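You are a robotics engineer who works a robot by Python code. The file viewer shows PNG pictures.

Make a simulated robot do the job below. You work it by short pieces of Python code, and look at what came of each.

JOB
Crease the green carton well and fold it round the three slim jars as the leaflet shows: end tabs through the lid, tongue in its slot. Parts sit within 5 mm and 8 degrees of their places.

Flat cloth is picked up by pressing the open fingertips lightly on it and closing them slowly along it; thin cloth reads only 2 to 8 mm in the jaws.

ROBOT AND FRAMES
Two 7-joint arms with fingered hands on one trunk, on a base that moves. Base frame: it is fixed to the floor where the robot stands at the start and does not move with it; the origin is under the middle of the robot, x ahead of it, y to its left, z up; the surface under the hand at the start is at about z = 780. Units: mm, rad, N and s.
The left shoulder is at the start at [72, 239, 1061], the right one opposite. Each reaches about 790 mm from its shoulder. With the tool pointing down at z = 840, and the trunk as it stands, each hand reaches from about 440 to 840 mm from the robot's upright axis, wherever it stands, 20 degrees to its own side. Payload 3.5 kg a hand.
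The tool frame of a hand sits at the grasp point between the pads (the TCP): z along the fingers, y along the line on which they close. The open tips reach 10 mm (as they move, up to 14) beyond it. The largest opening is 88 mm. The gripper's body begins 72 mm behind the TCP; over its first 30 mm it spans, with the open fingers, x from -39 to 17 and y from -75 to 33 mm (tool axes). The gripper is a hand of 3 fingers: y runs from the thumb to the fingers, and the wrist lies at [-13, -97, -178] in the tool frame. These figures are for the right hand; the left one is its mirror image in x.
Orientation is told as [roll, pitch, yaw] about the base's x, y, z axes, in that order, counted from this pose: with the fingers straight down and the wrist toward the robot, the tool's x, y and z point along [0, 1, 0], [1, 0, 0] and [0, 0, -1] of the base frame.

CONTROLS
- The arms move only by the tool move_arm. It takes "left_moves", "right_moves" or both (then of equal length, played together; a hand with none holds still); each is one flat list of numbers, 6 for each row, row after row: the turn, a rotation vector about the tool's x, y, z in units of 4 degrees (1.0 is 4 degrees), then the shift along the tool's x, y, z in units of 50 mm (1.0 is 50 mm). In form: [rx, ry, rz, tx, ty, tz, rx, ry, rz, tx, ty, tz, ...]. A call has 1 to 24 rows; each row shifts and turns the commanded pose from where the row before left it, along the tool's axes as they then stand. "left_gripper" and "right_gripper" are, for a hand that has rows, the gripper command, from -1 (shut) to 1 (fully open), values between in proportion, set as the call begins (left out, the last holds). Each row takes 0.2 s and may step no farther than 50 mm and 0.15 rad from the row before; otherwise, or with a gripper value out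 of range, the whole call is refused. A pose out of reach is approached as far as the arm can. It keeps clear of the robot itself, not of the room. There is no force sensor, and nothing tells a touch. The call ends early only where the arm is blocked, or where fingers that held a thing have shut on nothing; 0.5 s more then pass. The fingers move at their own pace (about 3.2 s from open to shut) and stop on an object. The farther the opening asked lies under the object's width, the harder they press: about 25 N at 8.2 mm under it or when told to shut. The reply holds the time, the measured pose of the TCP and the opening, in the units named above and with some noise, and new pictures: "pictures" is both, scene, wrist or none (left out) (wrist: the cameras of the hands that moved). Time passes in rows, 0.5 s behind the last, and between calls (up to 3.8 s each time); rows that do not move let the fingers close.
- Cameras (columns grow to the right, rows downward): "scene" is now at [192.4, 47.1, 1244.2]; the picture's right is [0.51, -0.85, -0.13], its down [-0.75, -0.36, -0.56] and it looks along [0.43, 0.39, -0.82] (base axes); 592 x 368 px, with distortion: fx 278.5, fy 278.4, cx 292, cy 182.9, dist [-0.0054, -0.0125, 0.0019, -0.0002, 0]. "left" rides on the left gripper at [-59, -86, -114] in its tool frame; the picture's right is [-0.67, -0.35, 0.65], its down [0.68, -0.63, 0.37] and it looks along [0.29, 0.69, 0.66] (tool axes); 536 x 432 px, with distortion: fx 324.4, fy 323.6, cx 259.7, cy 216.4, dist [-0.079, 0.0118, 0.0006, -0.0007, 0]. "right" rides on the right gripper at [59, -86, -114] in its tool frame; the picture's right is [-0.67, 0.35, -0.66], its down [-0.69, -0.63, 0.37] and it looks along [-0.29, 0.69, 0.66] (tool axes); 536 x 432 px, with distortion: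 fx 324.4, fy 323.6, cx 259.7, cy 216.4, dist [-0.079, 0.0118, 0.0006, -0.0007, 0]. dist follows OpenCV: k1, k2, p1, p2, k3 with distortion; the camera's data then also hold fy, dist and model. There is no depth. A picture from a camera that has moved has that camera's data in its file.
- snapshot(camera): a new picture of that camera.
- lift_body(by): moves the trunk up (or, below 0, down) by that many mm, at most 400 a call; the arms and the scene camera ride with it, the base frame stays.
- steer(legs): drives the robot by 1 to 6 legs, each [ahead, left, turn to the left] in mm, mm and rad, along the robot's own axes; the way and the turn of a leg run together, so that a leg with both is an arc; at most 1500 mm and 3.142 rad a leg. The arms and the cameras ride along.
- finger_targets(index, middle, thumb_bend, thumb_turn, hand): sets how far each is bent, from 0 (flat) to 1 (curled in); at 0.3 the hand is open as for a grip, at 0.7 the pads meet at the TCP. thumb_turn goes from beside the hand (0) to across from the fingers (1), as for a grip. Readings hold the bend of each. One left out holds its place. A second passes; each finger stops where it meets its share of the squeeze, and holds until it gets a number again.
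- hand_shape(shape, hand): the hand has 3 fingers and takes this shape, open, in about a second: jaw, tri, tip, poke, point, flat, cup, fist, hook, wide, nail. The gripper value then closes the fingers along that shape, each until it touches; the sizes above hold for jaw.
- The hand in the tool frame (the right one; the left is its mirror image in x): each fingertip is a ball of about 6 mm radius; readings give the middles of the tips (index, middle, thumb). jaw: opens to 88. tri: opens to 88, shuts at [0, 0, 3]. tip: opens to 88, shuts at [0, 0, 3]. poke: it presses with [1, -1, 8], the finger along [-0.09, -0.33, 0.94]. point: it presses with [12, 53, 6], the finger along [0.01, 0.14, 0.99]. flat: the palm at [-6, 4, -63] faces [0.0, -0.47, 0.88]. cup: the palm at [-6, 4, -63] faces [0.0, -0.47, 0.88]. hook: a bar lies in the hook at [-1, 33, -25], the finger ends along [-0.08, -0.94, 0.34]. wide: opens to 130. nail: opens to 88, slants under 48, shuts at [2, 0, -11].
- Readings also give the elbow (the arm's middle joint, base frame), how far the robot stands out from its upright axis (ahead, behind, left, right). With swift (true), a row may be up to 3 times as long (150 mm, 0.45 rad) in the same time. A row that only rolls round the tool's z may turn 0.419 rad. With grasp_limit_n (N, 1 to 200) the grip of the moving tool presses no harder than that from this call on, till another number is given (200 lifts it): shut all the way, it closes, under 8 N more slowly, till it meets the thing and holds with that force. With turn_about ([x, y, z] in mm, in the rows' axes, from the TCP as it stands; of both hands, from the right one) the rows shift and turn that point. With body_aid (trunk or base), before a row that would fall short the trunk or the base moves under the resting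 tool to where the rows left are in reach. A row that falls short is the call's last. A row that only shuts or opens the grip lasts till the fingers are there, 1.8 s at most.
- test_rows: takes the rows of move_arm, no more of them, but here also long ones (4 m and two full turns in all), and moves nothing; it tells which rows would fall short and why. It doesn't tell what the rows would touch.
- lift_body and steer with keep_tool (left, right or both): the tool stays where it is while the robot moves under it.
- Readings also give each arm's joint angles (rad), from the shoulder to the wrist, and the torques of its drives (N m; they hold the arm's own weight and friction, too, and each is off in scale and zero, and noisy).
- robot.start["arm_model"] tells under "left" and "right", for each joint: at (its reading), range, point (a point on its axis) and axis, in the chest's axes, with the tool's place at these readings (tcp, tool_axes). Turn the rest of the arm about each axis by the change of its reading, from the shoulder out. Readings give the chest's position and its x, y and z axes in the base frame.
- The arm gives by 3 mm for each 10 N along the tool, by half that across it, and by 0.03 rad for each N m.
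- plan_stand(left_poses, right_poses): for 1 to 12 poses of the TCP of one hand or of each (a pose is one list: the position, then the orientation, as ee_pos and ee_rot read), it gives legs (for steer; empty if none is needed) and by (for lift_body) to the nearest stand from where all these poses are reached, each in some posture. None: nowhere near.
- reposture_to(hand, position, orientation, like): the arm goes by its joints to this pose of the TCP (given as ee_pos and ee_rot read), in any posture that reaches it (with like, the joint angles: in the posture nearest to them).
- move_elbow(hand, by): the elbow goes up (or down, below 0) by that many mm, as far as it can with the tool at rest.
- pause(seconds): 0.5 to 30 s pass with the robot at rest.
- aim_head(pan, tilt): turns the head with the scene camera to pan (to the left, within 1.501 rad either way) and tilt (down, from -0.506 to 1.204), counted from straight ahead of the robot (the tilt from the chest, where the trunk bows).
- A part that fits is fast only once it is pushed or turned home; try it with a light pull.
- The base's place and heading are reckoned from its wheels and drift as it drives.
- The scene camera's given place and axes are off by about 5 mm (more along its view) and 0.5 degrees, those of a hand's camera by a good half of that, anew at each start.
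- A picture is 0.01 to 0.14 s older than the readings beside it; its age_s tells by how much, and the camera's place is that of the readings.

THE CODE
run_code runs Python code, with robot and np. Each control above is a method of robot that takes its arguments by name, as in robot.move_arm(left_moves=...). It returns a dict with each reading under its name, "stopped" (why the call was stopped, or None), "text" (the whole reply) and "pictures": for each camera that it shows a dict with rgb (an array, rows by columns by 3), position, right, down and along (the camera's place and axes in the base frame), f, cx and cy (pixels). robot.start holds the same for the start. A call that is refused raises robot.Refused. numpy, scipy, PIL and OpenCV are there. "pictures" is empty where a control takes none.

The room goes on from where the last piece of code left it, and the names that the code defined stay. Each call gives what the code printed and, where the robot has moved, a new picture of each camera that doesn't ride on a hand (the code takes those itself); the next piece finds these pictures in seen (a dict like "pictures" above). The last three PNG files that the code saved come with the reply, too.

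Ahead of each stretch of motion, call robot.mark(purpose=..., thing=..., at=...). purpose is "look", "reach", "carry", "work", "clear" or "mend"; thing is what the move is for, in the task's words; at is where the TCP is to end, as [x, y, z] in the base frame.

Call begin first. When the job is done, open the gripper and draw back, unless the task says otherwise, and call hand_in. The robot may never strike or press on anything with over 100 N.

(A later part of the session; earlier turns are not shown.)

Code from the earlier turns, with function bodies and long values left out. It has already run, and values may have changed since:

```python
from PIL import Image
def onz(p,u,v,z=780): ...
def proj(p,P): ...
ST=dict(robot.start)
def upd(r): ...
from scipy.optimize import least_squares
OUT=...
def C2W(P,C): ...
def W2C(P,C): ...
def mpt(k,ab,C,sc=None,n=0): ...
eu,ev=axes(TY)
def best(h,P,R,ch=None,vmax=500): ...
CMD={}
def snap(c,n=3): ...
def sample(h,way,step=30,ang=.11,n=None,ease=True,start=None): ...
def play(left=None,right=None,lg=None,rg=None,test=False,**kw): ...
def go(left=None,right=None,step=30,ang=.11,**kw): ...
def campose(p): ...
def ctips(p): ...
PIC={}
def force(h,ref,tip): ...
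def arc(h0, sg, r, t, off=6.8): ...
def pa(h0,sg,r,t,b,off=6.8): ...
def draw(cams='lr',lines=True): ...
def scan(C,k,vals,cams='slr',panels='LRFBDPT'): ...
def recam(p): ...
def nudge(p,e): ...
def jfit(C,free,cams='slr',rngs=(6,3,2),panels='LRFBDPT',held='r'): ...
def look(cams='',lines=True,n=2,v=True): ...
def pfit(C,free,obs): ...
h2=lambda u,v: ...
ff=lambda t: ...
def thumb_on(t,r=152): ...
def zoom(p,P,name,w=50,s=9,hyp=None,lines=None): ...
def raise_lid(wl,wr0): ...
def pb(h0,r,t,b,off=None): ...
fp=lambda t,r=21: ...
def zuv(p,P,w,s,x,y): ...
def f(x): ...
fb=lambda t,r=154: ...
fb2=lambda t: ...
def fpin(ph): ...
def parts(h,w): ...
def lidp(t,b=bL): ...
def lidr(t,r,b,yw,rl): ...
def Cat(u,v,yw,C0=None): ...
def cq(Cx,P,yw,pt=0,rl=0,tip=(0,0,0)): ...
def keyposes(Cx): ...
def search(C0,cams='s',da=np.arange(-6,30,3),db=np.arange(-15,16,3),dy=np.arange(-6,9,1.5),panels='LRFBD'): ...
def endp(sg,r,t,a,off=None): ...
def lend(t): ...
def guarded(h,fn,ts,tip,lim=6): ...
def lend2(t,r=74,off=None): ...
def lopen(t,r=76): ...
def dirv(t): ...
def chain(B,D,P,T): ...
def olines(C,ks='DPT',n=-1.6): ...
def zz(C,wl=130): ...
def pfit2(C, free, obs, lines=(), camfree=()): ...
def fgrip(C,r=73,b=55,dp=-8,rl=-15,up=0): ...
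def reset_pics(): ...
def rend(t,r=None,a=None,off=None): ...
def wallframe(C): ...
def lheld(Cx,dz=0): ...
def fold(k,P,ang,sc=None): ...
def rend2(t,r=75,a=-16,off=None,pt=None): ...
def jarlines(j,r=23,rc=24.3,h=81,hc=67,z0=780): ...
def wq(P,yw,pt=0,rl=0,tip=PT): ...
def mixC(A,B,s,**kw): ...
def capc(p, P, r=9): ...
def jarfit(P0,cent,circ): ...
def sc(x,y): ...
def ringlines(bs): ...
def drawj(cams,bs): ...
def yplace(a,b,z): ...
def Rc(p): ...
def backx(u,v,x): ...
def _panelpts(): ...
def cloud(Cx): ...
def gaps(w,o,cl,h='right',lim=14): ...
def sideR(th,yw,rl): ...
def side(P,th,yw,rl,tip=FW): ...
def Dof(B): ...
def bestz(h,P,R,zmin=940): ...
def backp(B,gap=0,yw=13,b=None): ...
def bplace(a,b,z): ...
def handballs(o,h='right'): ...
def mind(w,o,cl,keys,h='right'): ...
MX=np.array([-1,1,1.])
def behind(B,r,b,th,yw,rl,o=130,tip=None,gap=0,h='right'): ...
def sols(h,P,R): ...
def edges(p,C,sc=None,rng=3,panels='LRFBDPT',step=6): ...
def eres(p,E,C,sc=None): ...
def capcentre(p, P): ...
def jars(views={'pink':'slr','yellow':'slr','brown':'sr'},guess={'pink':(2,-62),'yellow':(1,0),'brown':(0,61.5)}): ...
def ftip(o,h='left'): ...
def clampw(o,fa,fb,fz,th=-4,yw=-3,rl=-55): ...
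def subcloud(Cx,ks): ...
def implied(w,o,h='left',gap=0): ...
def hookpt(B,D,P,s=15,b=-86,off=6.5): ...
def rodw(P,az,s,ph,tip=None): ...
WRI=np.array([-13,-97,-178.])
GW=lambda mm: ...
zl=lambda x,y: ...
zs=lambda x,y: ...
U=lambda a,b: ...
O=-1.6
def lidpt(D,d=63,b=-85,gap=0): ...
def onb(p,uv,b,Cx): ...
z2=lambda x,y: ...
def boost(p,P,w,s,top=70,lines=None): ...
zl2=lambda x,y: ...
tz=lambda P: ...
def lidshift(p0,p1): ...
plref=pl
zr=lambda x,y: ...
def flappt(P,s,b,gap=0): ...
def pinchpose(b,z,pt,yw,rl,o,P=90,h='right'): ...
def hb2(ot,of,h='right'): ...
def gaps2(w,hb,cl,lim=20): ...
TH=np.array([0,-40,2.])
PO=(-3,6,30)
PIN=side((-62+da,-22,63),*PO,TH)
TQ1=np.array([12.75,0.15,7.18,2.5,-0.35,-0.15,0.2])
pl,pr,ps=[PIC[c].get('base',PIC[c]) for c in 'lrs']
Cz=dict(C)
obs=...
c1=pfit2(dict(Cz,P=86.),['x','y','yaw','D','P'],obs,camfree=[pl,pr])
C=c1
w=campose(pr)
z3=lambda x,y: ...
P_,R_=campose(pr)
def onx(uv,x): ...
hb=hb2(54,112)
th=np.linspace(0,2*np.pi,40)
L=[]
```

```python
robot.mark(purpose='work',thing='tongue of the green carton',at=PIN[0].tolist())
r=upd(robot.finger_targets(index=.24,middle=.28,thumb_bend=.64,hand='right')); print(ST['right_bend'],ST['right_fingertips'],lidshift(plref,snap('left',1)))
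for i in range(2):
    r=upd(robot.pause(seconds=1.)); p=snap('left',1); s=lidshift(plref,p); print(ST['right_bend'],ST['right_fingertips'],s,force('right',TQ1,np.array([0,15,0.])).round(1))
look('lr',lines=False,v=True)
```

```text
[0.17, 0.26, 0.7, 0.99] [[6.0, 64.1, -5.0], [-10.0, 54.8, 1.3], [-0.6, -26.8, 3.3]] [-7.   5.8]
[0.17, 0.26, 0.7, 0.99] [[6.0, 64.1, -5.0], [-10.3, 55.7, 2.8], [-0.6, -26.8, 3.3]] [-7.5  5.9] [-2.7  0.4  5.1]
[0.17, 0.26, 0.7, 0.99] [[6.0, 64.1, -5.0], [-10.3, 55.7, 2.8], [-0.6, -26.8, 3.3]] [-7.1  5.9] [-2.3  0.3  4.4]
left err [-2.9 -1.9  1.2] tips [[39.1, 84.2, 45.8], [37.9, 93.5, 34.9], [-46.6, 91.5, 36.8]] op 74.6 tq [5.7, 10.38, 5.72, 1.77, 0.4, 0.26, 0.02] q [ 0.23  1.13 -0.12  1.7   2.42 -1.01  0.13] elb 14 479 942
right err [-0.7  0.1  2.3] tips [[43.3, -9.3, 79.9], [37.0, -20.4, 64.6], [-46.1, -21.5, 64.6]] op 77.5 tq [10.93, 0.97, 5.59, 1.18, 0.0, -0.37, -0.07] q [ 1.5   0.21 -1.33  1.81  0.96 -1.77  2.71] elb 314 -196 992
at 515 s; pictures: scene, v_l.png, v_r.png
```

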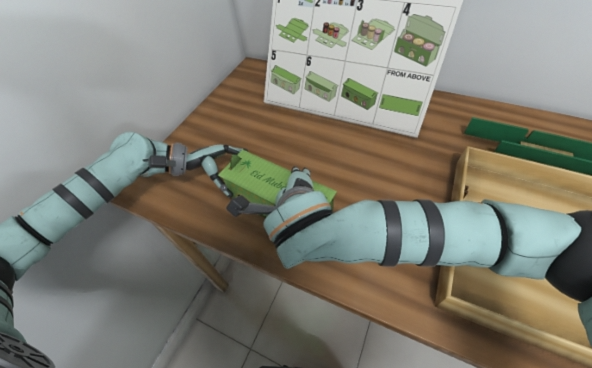

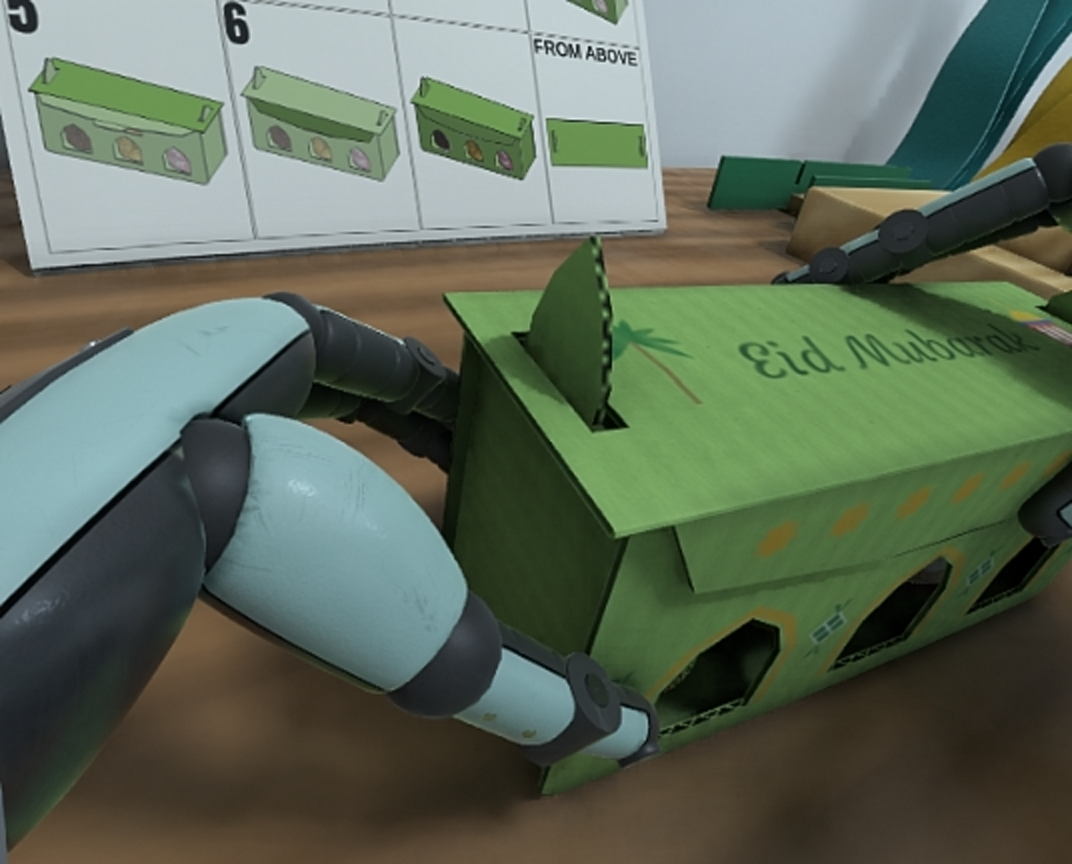

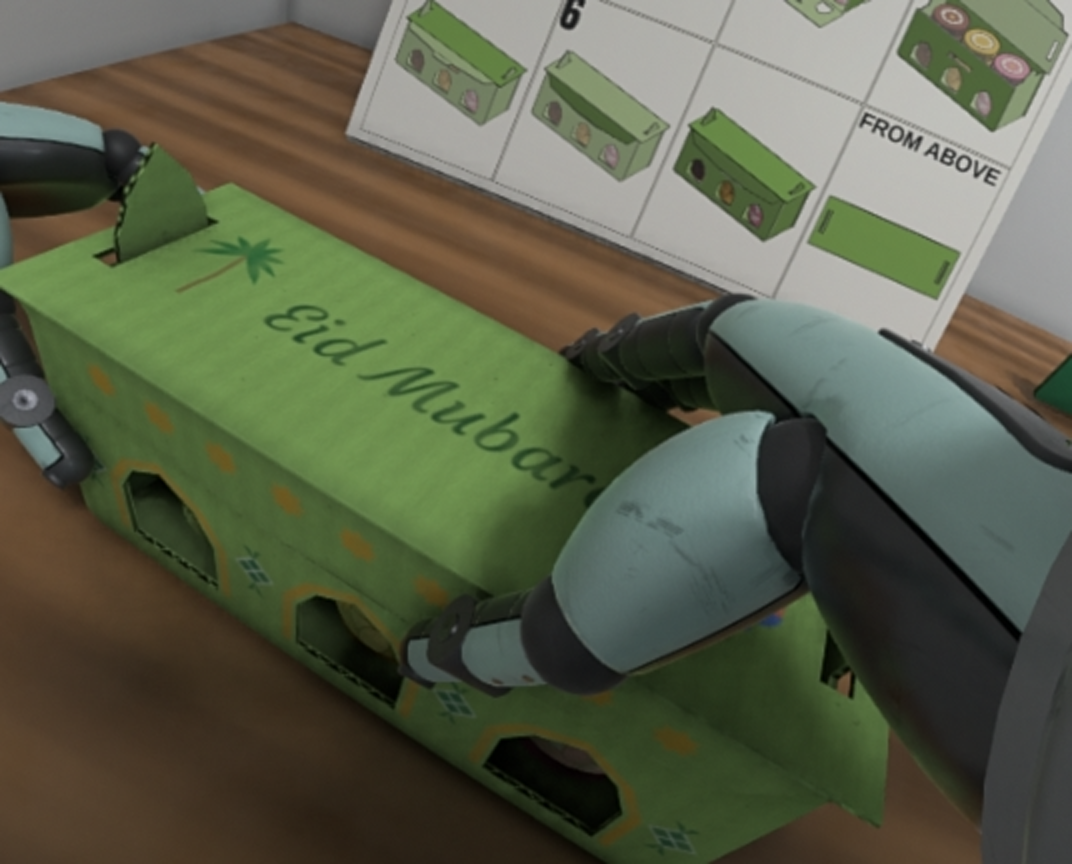

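```python
UP=side((-66,-45,135),*PO,TH)
robot.mark(purpose='clear',thing='green carton',at=UP[0].tolist())
r=upd(robot.hand_shape(shape='wide',hand='right')); print(ST['right_bend'],ST['right_fingertips'])
ft=np.array(ST['right_fingertips'])
if ft[:2,1].min()<66 or ft[2,1]>-45:
    r=upd(robot.pause(seconds=1.)); print(ST['right_bend'],ST['right_fingertips']); ft=np.array(ST['right_fingertips'])
assert ft[:2,1].min()>=66 and ft[2,1]<=-45
play(right=sample('right',[side((-59,-26,95),*PO,TH),UP],14),left=[CMD['left']],lg=GW(112),grasp_limit_n=18)
look('lr',lines=False,v=True); print(ST['left_fingertips'],lidshift(plref,PIC['l']))
```

```text
[0.13, 0.16, 0.0, 1.0] [[6.4, 69.6, -12.5], [-7.9, 69.8, -9.8], [-0.2, -68.9, -11.0]]
left err [-2.5 -1.8  1.1] tips [[57.7, 90.6, 52.2], [58.4, 98.2, 40.6], [-65.5, 99.6, 40.8]] op 112.1 tq [5.42, 10.74, 5.53, 1.92, 0.4, 0.17, 0.04] q [ 0.23  1.13 -0.12  1.69  2.42 -1.01  0.12] elb 14 481 941
right err [0.8 0.8 0.9] tips [[44.5, -34.7, 157.9], [46.2, -46.6, 148.3], [-96.0, -54.4, 147.5]] op 130.0 tq [13.13, 1.09, 7.68, 1.2, -0.45, -0.26, 0.11] q [ 1.59  0.27 -1.2   1.96  1.21 -1.99  2.8 ] elb 324 -207 1028
[[-5.1, 61.7, -4.4], [8.8, 61.4, -3.9], [0.2, -62.2, -6.4]] [-8.   6.2]
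at 518 s; pictures: scene, v_l.png, v_r.png
```

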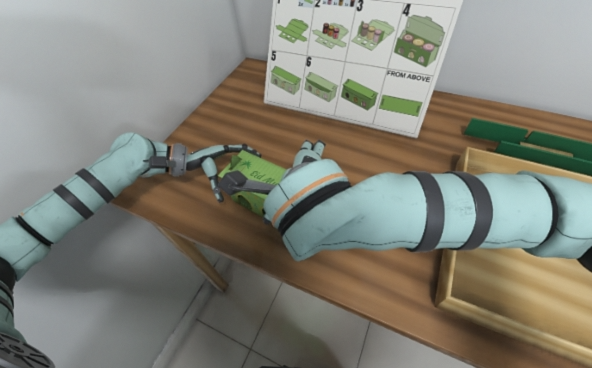

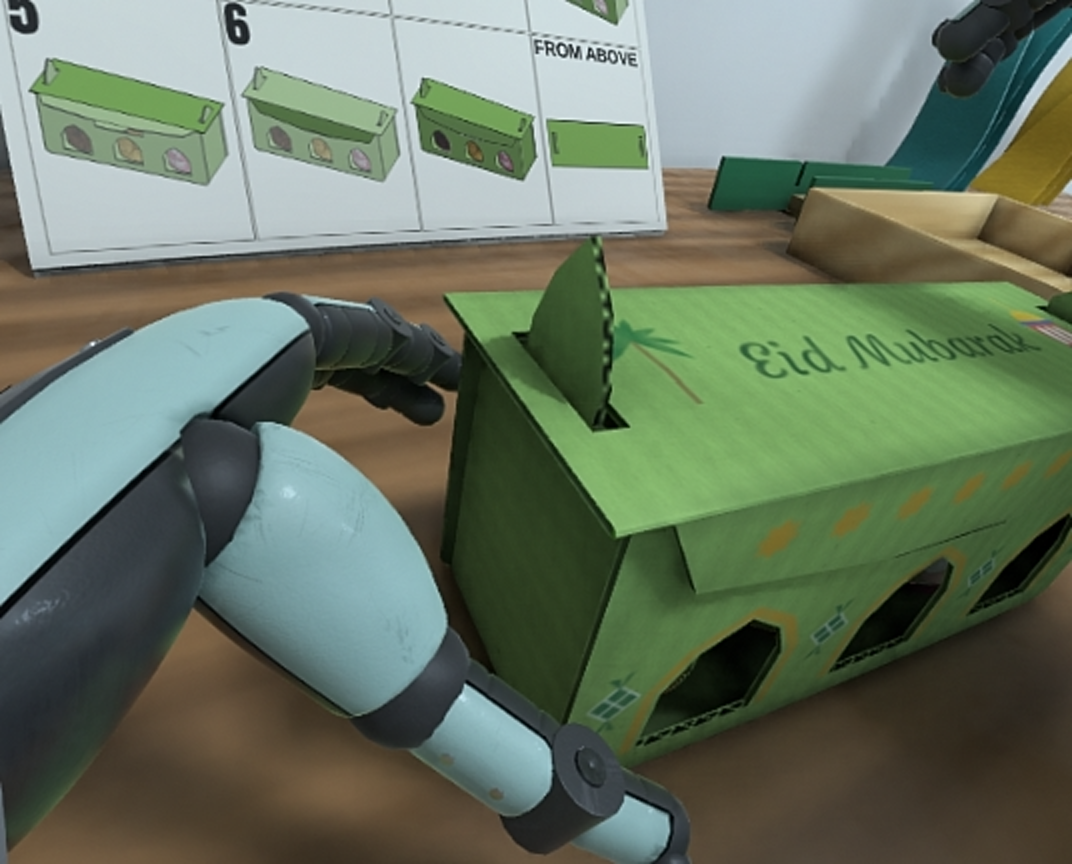

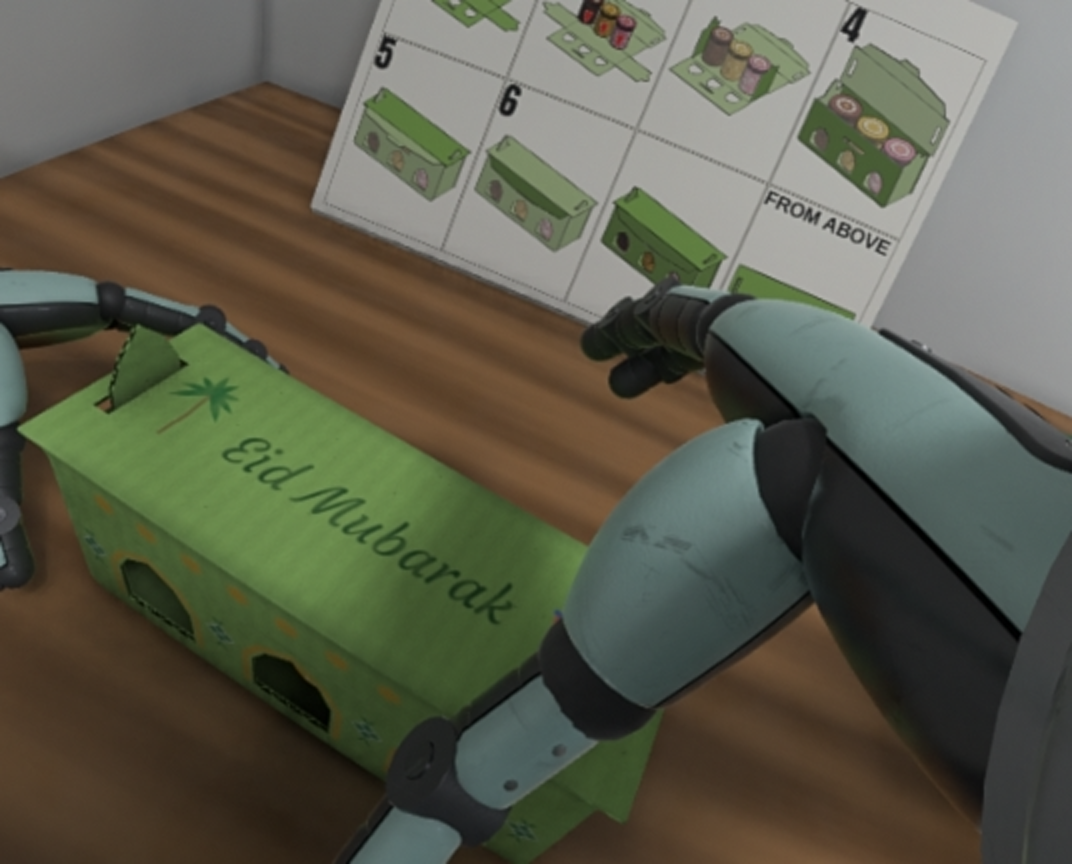

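```python
look('',v=False,n=8)
pl,pr,ps=[PIC[c].get('base',PIC[c]) for c in 'lrs']; plA,prA=pl,pr; CA=dict(C)
Image.fromarray(boost(pl,C2W((-44,92,75),C),45,11.5,170)).save('z_l.png')
th=np.radians(np.arange(90,271,5))
def jl(a,b,z): return C2W(np.c_[a+26*np.cos(th),b+26*np.sin(th),np.full(len(th),z)],C)
L=[jl(0,b,0) for b in (-61.5,0,61.5)]+[mpt('F',l,C,None,-1.6) for l in OUT['F']]
Image.fromarray(boost(pl,C2W((-39,20,25),C),110,4.7,110,lines=L)).save('z_l2.png')
Image.fromarray(boost(pl,C2W((-39,20,25),C),110,4.7,70)).save('z_l3.png')
```

```text
at 518 s; pictures: z_l.png, z_l2.png, z_l3.png
```

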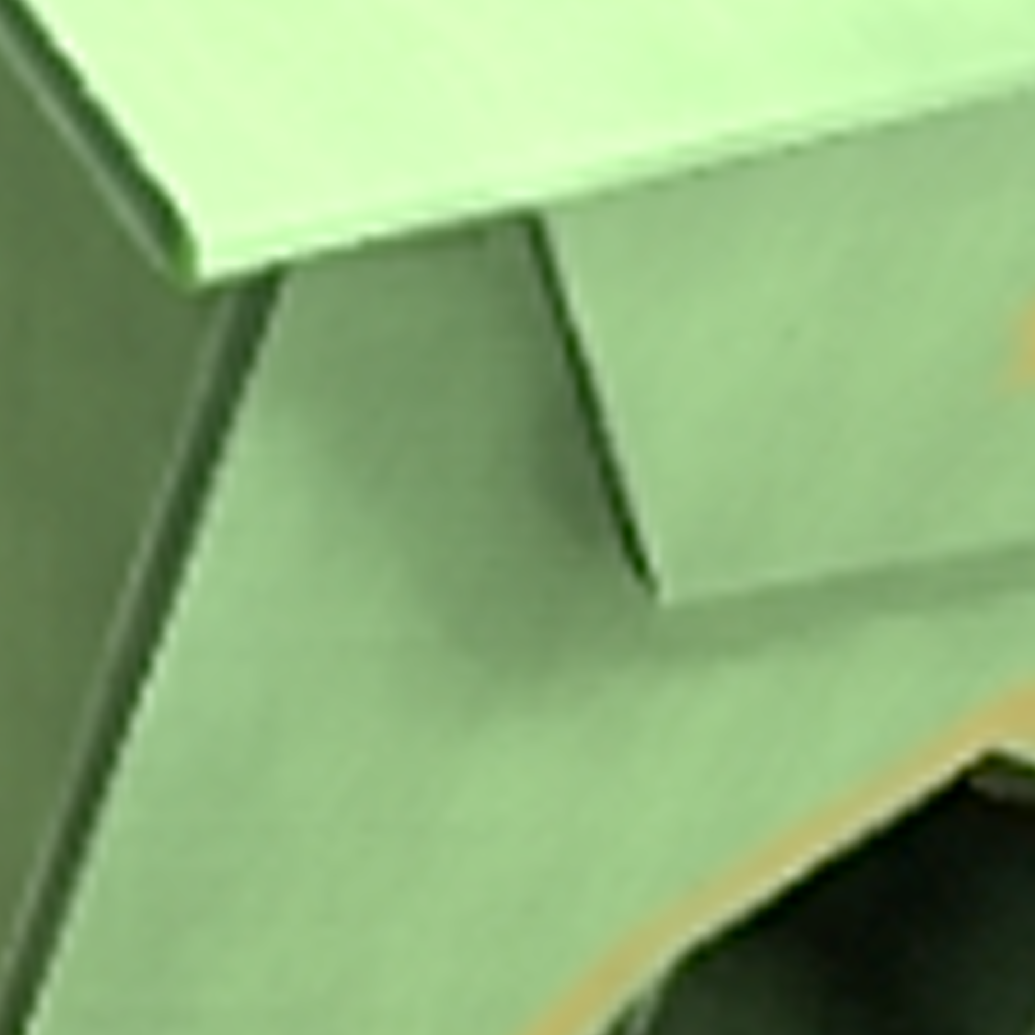

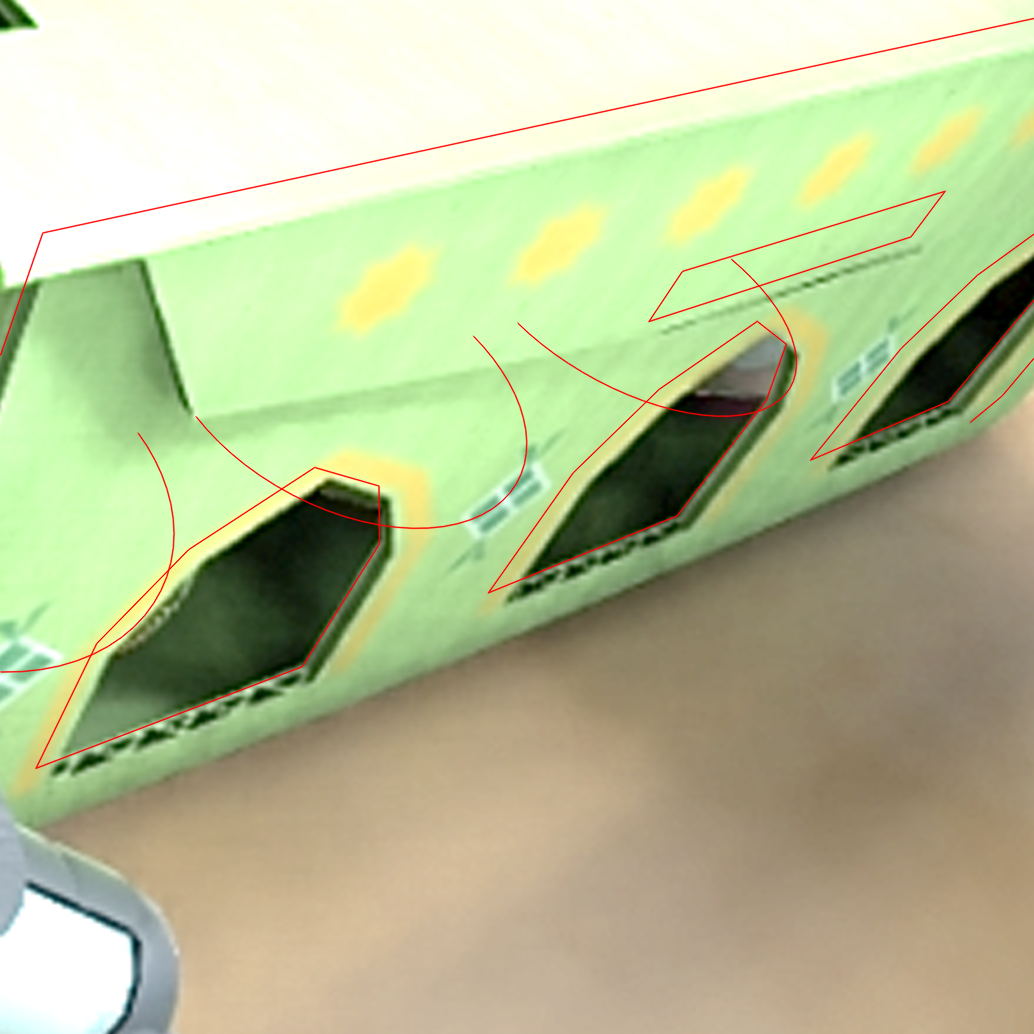

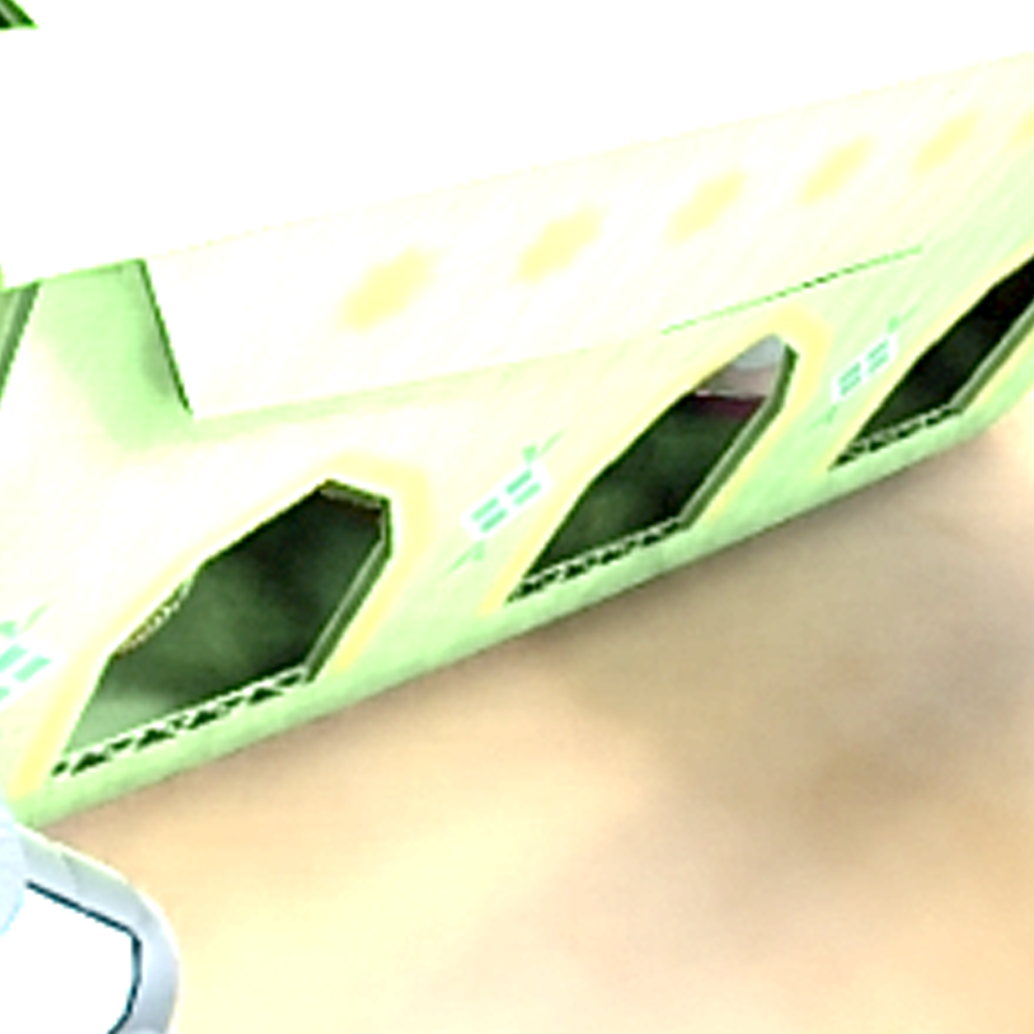

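```python
z4=lambda x,y:zuv(pl,C2W((-44,92,75),C),45,11.5,x,y)
for db in (-1.5,0,1.5):
    h=onb(pl,z4(543,212),96.1+db,C); c=onb(pl,z4(662,603),84.9+db,C); d=c-h
    wt=onb(pl,z4(288,268),100.3+db,C); wb=onb(pl,h2(568,724),100.3+db,C); e=wb-wt
    print(db,'hinge',h.round(1),'corner',c.round(1),'len %.1f'%np.linalg.norm(d),'flap dir %.1f'%(np.degrees(np.arctan2(d[1],d[0]))%360-180),'wall',wt.round(1),wb.round(1),'F %.1f'%(90-np.degrees(np.arctan2(e[0],-e[1]))))
z5=lambda x,y:zuv(pl,C2W((-39,20,25),C),110,4.7,x,y)
for nm,(x,y),b in (('pink',(735-10,416-10),-61.5),('pink',(700-10,408-10),-61.5),('yellow',(360-12,508-12),0),('brown',(160-12,627-12),61.5)):
    X=W2C(onz(pl,*z5(x,y),781.5),C); print(nm,X.round(1),'r %.1f'%np.hypot(X[0],X[1]-b))
LB=(CMD['left'][0]+np.array([-5,62,70.]),CMD['left'][1]); LM=(CMD['left'][0]+np.array([0,38,24.]),CMD['left'][1])
RB=side((-85,-175,185),-3,25,25,TH)
print([gaps(w,112,cloud(dict(C,P=95)),'left',10) for w in sample('left',[LM,LB],12)])
print(best('left',*LB)); print(bestz('right',*RB))
go(left=[LM,LB],right=[RB],step=22,test=True)
```

```text
-1.5 hinge [-43.2  86.2] corner [-42.9  67.4] len 18.8 flap dir 90.9 wall [-39.7  82. ] [-40.5  31.4] F 90.9
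0 hinge [-44.6  87.8] corner [-44.   69.2] len 18.7 flap dir 91.6 wall [-41.3  83.9] [-42.   34.7] F 90.9
1.5 hinge [-45.9  89.5] corner [-45.2  70.9] len 18.5 flap dir 92.3 wall [-42.8  85.8] [-43.5  38.1] F 90.9
pink [-23.5 -55.8   0. ] r 24.2
pink [-20.5 -51.4   0. ] r 22.9
yellow [-17.5  14.    0. ] r 22.4
brown [-23.7  50.1   0. ] r 26.3
[{}, {}, {}, {}, {}, {}, {}, {}, {}, {}]
mg 0.56 [ 0.38  0.79  0.44  1.57  2.3  -1.81  0.64] elbow u 53 v 428 z 876 | worst v 510
mg 0.15 [ 1.41  0.56 -0.88  2.36  1.51 -2.07  2.4 ] elb z 1011 (max 1350)
8 rows: ['every row is in reach']
at 518 s; pictures: scene
```

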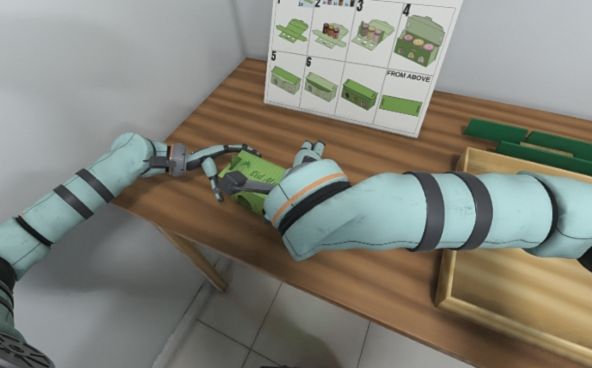

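```python
LM=(CMD['left'][0]+np.array([0,36,24.]),CMD['left'][1]); LB=(CMD['left'][0]+np.array([0,55,115.]),CMD['left'][1])
RB=side((-55,-175,180),-3,25,28,TH)
wr=LB[0]+LB[1]@(WRI*MX); print('left wrist v',wr@ev)
assert wr@ev<510 and go(left=[LM,LB],right=[RB],step=24,test=True)
robot.mark(purpose='clear',thing='green carton',at=RB[0].tolist())
go(left=[LM,LB],right=[RB],step=24,lg=1)
r=upd(robot.pause(seconds=3.))
look('lrs',lines=False,v=True,n=4)
```

```text
left wrist v 514.84535164947
Traceback (most recent call last):
  File "code180", line 4, in <module>
    assert wr@ev<510 and go(left=[LM,LB],right=[RB],step=24,test=True)
           ^^^^^^^^^^^^^^^^^^^^^^^^^^^^^^^^^^^^^^^^^^^^^^^^^^^^^^^^^^^
AssertionError
at 518 s; pictures: none, as the robot has not moved
```

```python
LM=(CMD['left'][0]+np.array([0,30,22.]),CMD['left'][1]); LB=(CMD['left'][0]+np.array([5,42,135.]),CMD['left'][1])
wr=LB[0]+LB[1]@(WRI*MX); print('left wrist v',wr@ev,[gaps(w,120,cloud(dict(C,P=95)),'left',10) for w in sample('left',[LM,LB],12)])
assert wr@ev<510 and go(left=[LM,LB],right=[RB],step=24,test=True)
robot.mark(purpose='clear',thing='green carton',at=RB[0].tolist())
go(left=[LM,LB],right=[RB],step=24,lg=1)
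r=upd(robot.pause(seconds=3.))
look('lrs',lines=False,v=True,n=4)
```

```text
left wrist v 501.2597353865686 [{}, {}, {}, {}, {}, {}, {}, {}, {}, {}, {}, {}, {}, {}]
8 rows: ['every row is in reach']
left err [ 0.1 -0.9  3.5] tips [[74.1, 139.4, 194.6], [75.2, 147.1, 183.0], [-66.7, 148.9, 181.6]] op 129.7 tq [6.18, 11.69, 5.81, 1.04, 0.4, 0.26, 0.04] q [ 0.3   1.3   0.11  1.68  2.58 -1.25  0.42] elb 26 501 997
right err [-0.5  1.1  0.1] tips [[44.8, -128.3, 201.8], [50.5, -139.4, 192.8], [-81.5, -193.0, 192.0]] op 130.0 tq [11.96, 1.81, 6.99, 0.18, -0.39, -0.09, 0.21] q [ 1.48  0.73 -0.98  2.33  1.37 -1.71  2.27] elb 318 -346 1047
at 523 s; pictures: scene, v_l.png, v_r.png, v_s.png
```

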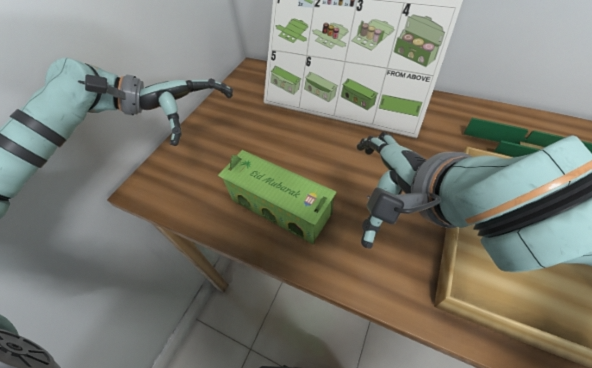

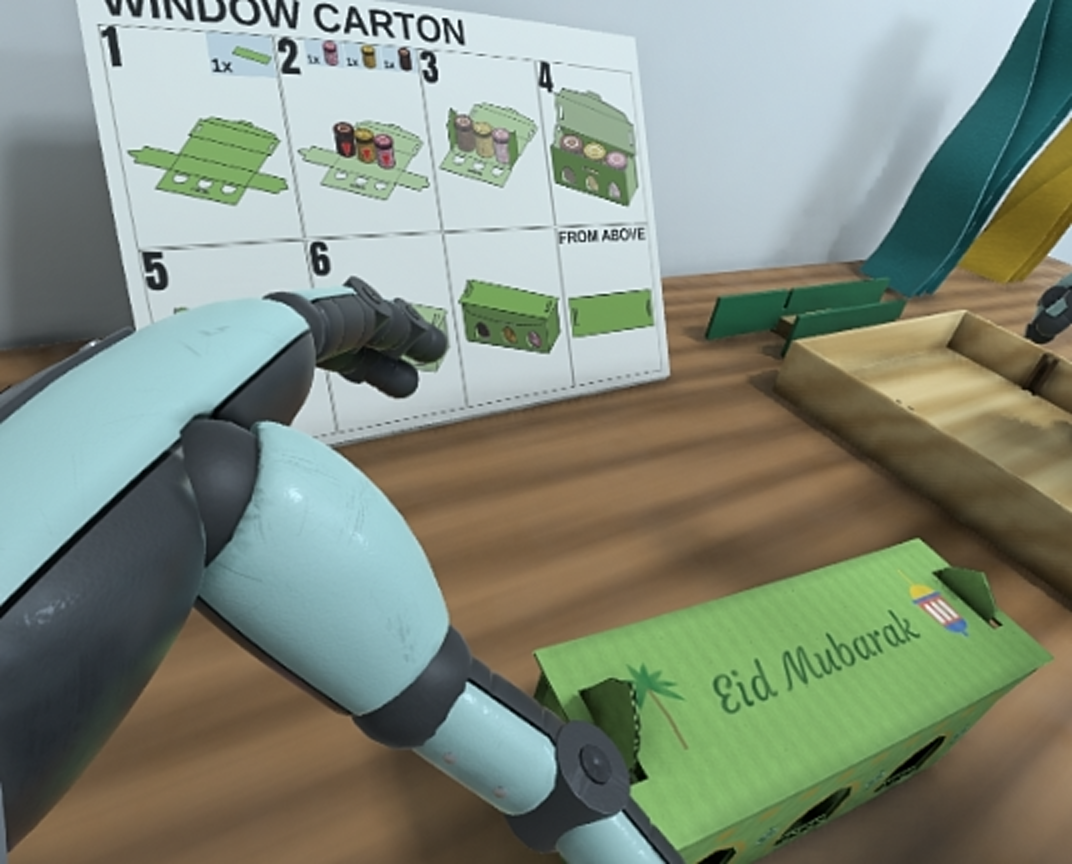

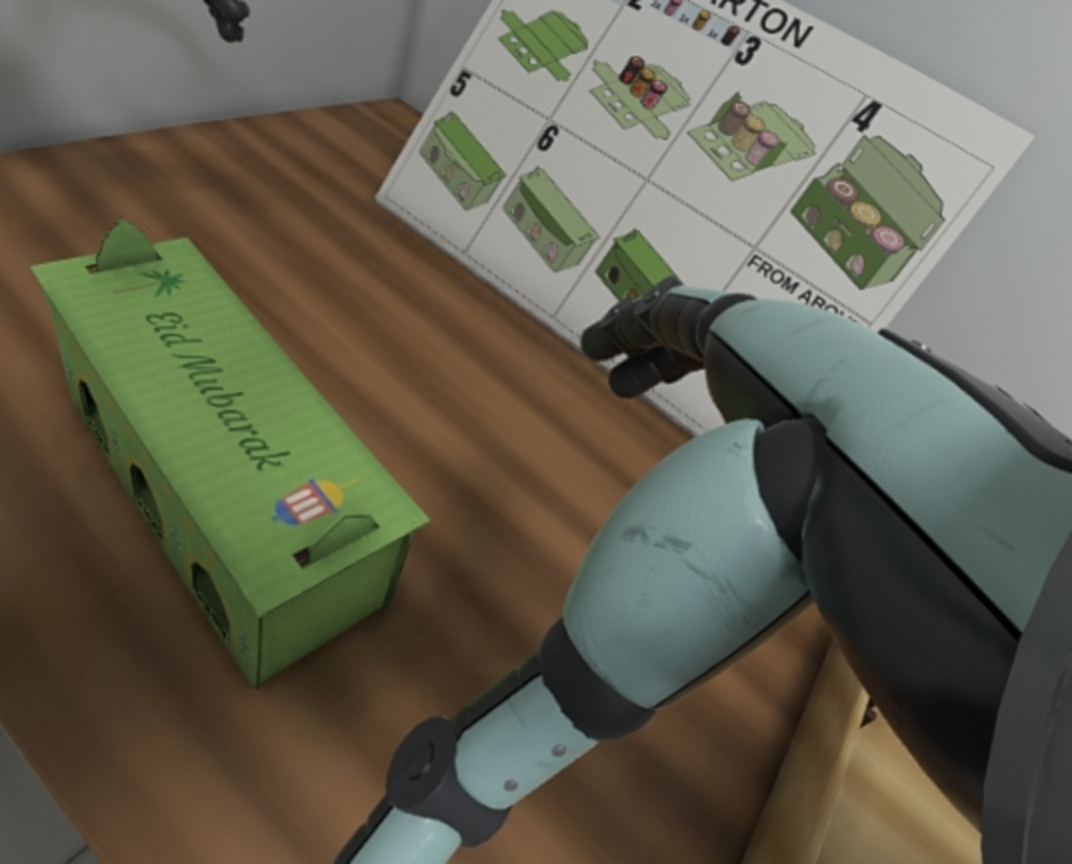

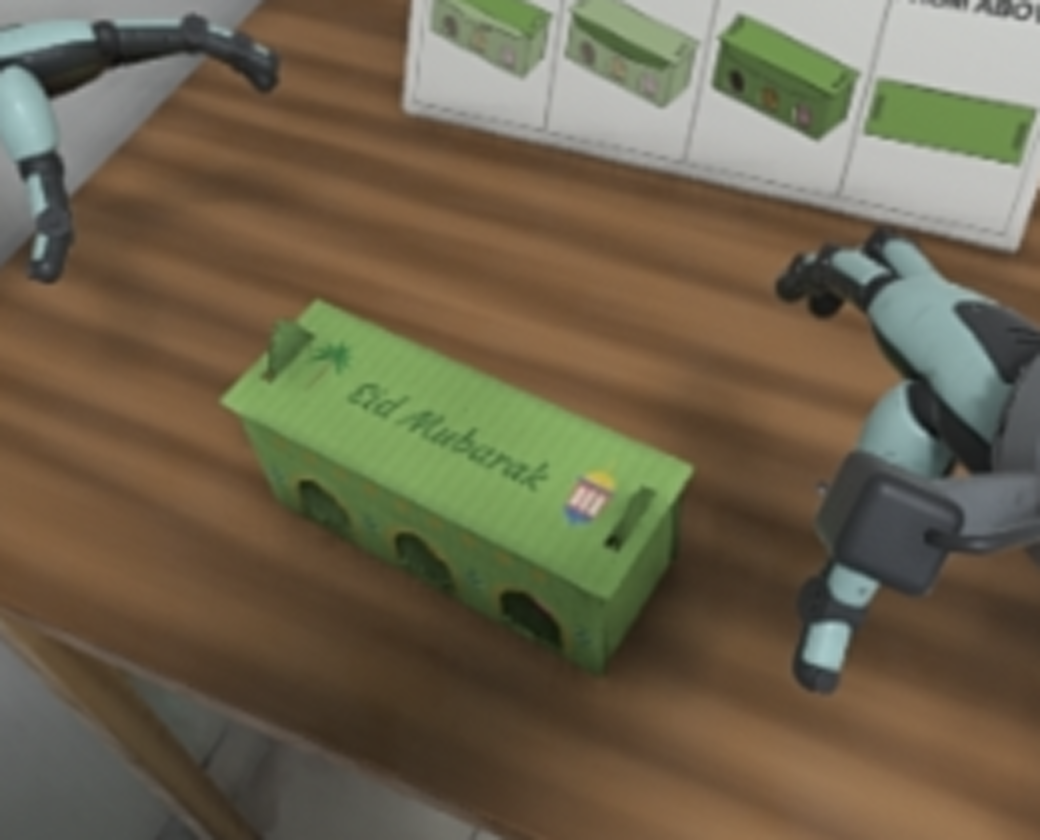

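Request:
hand_in()

```text
Handed in.
```

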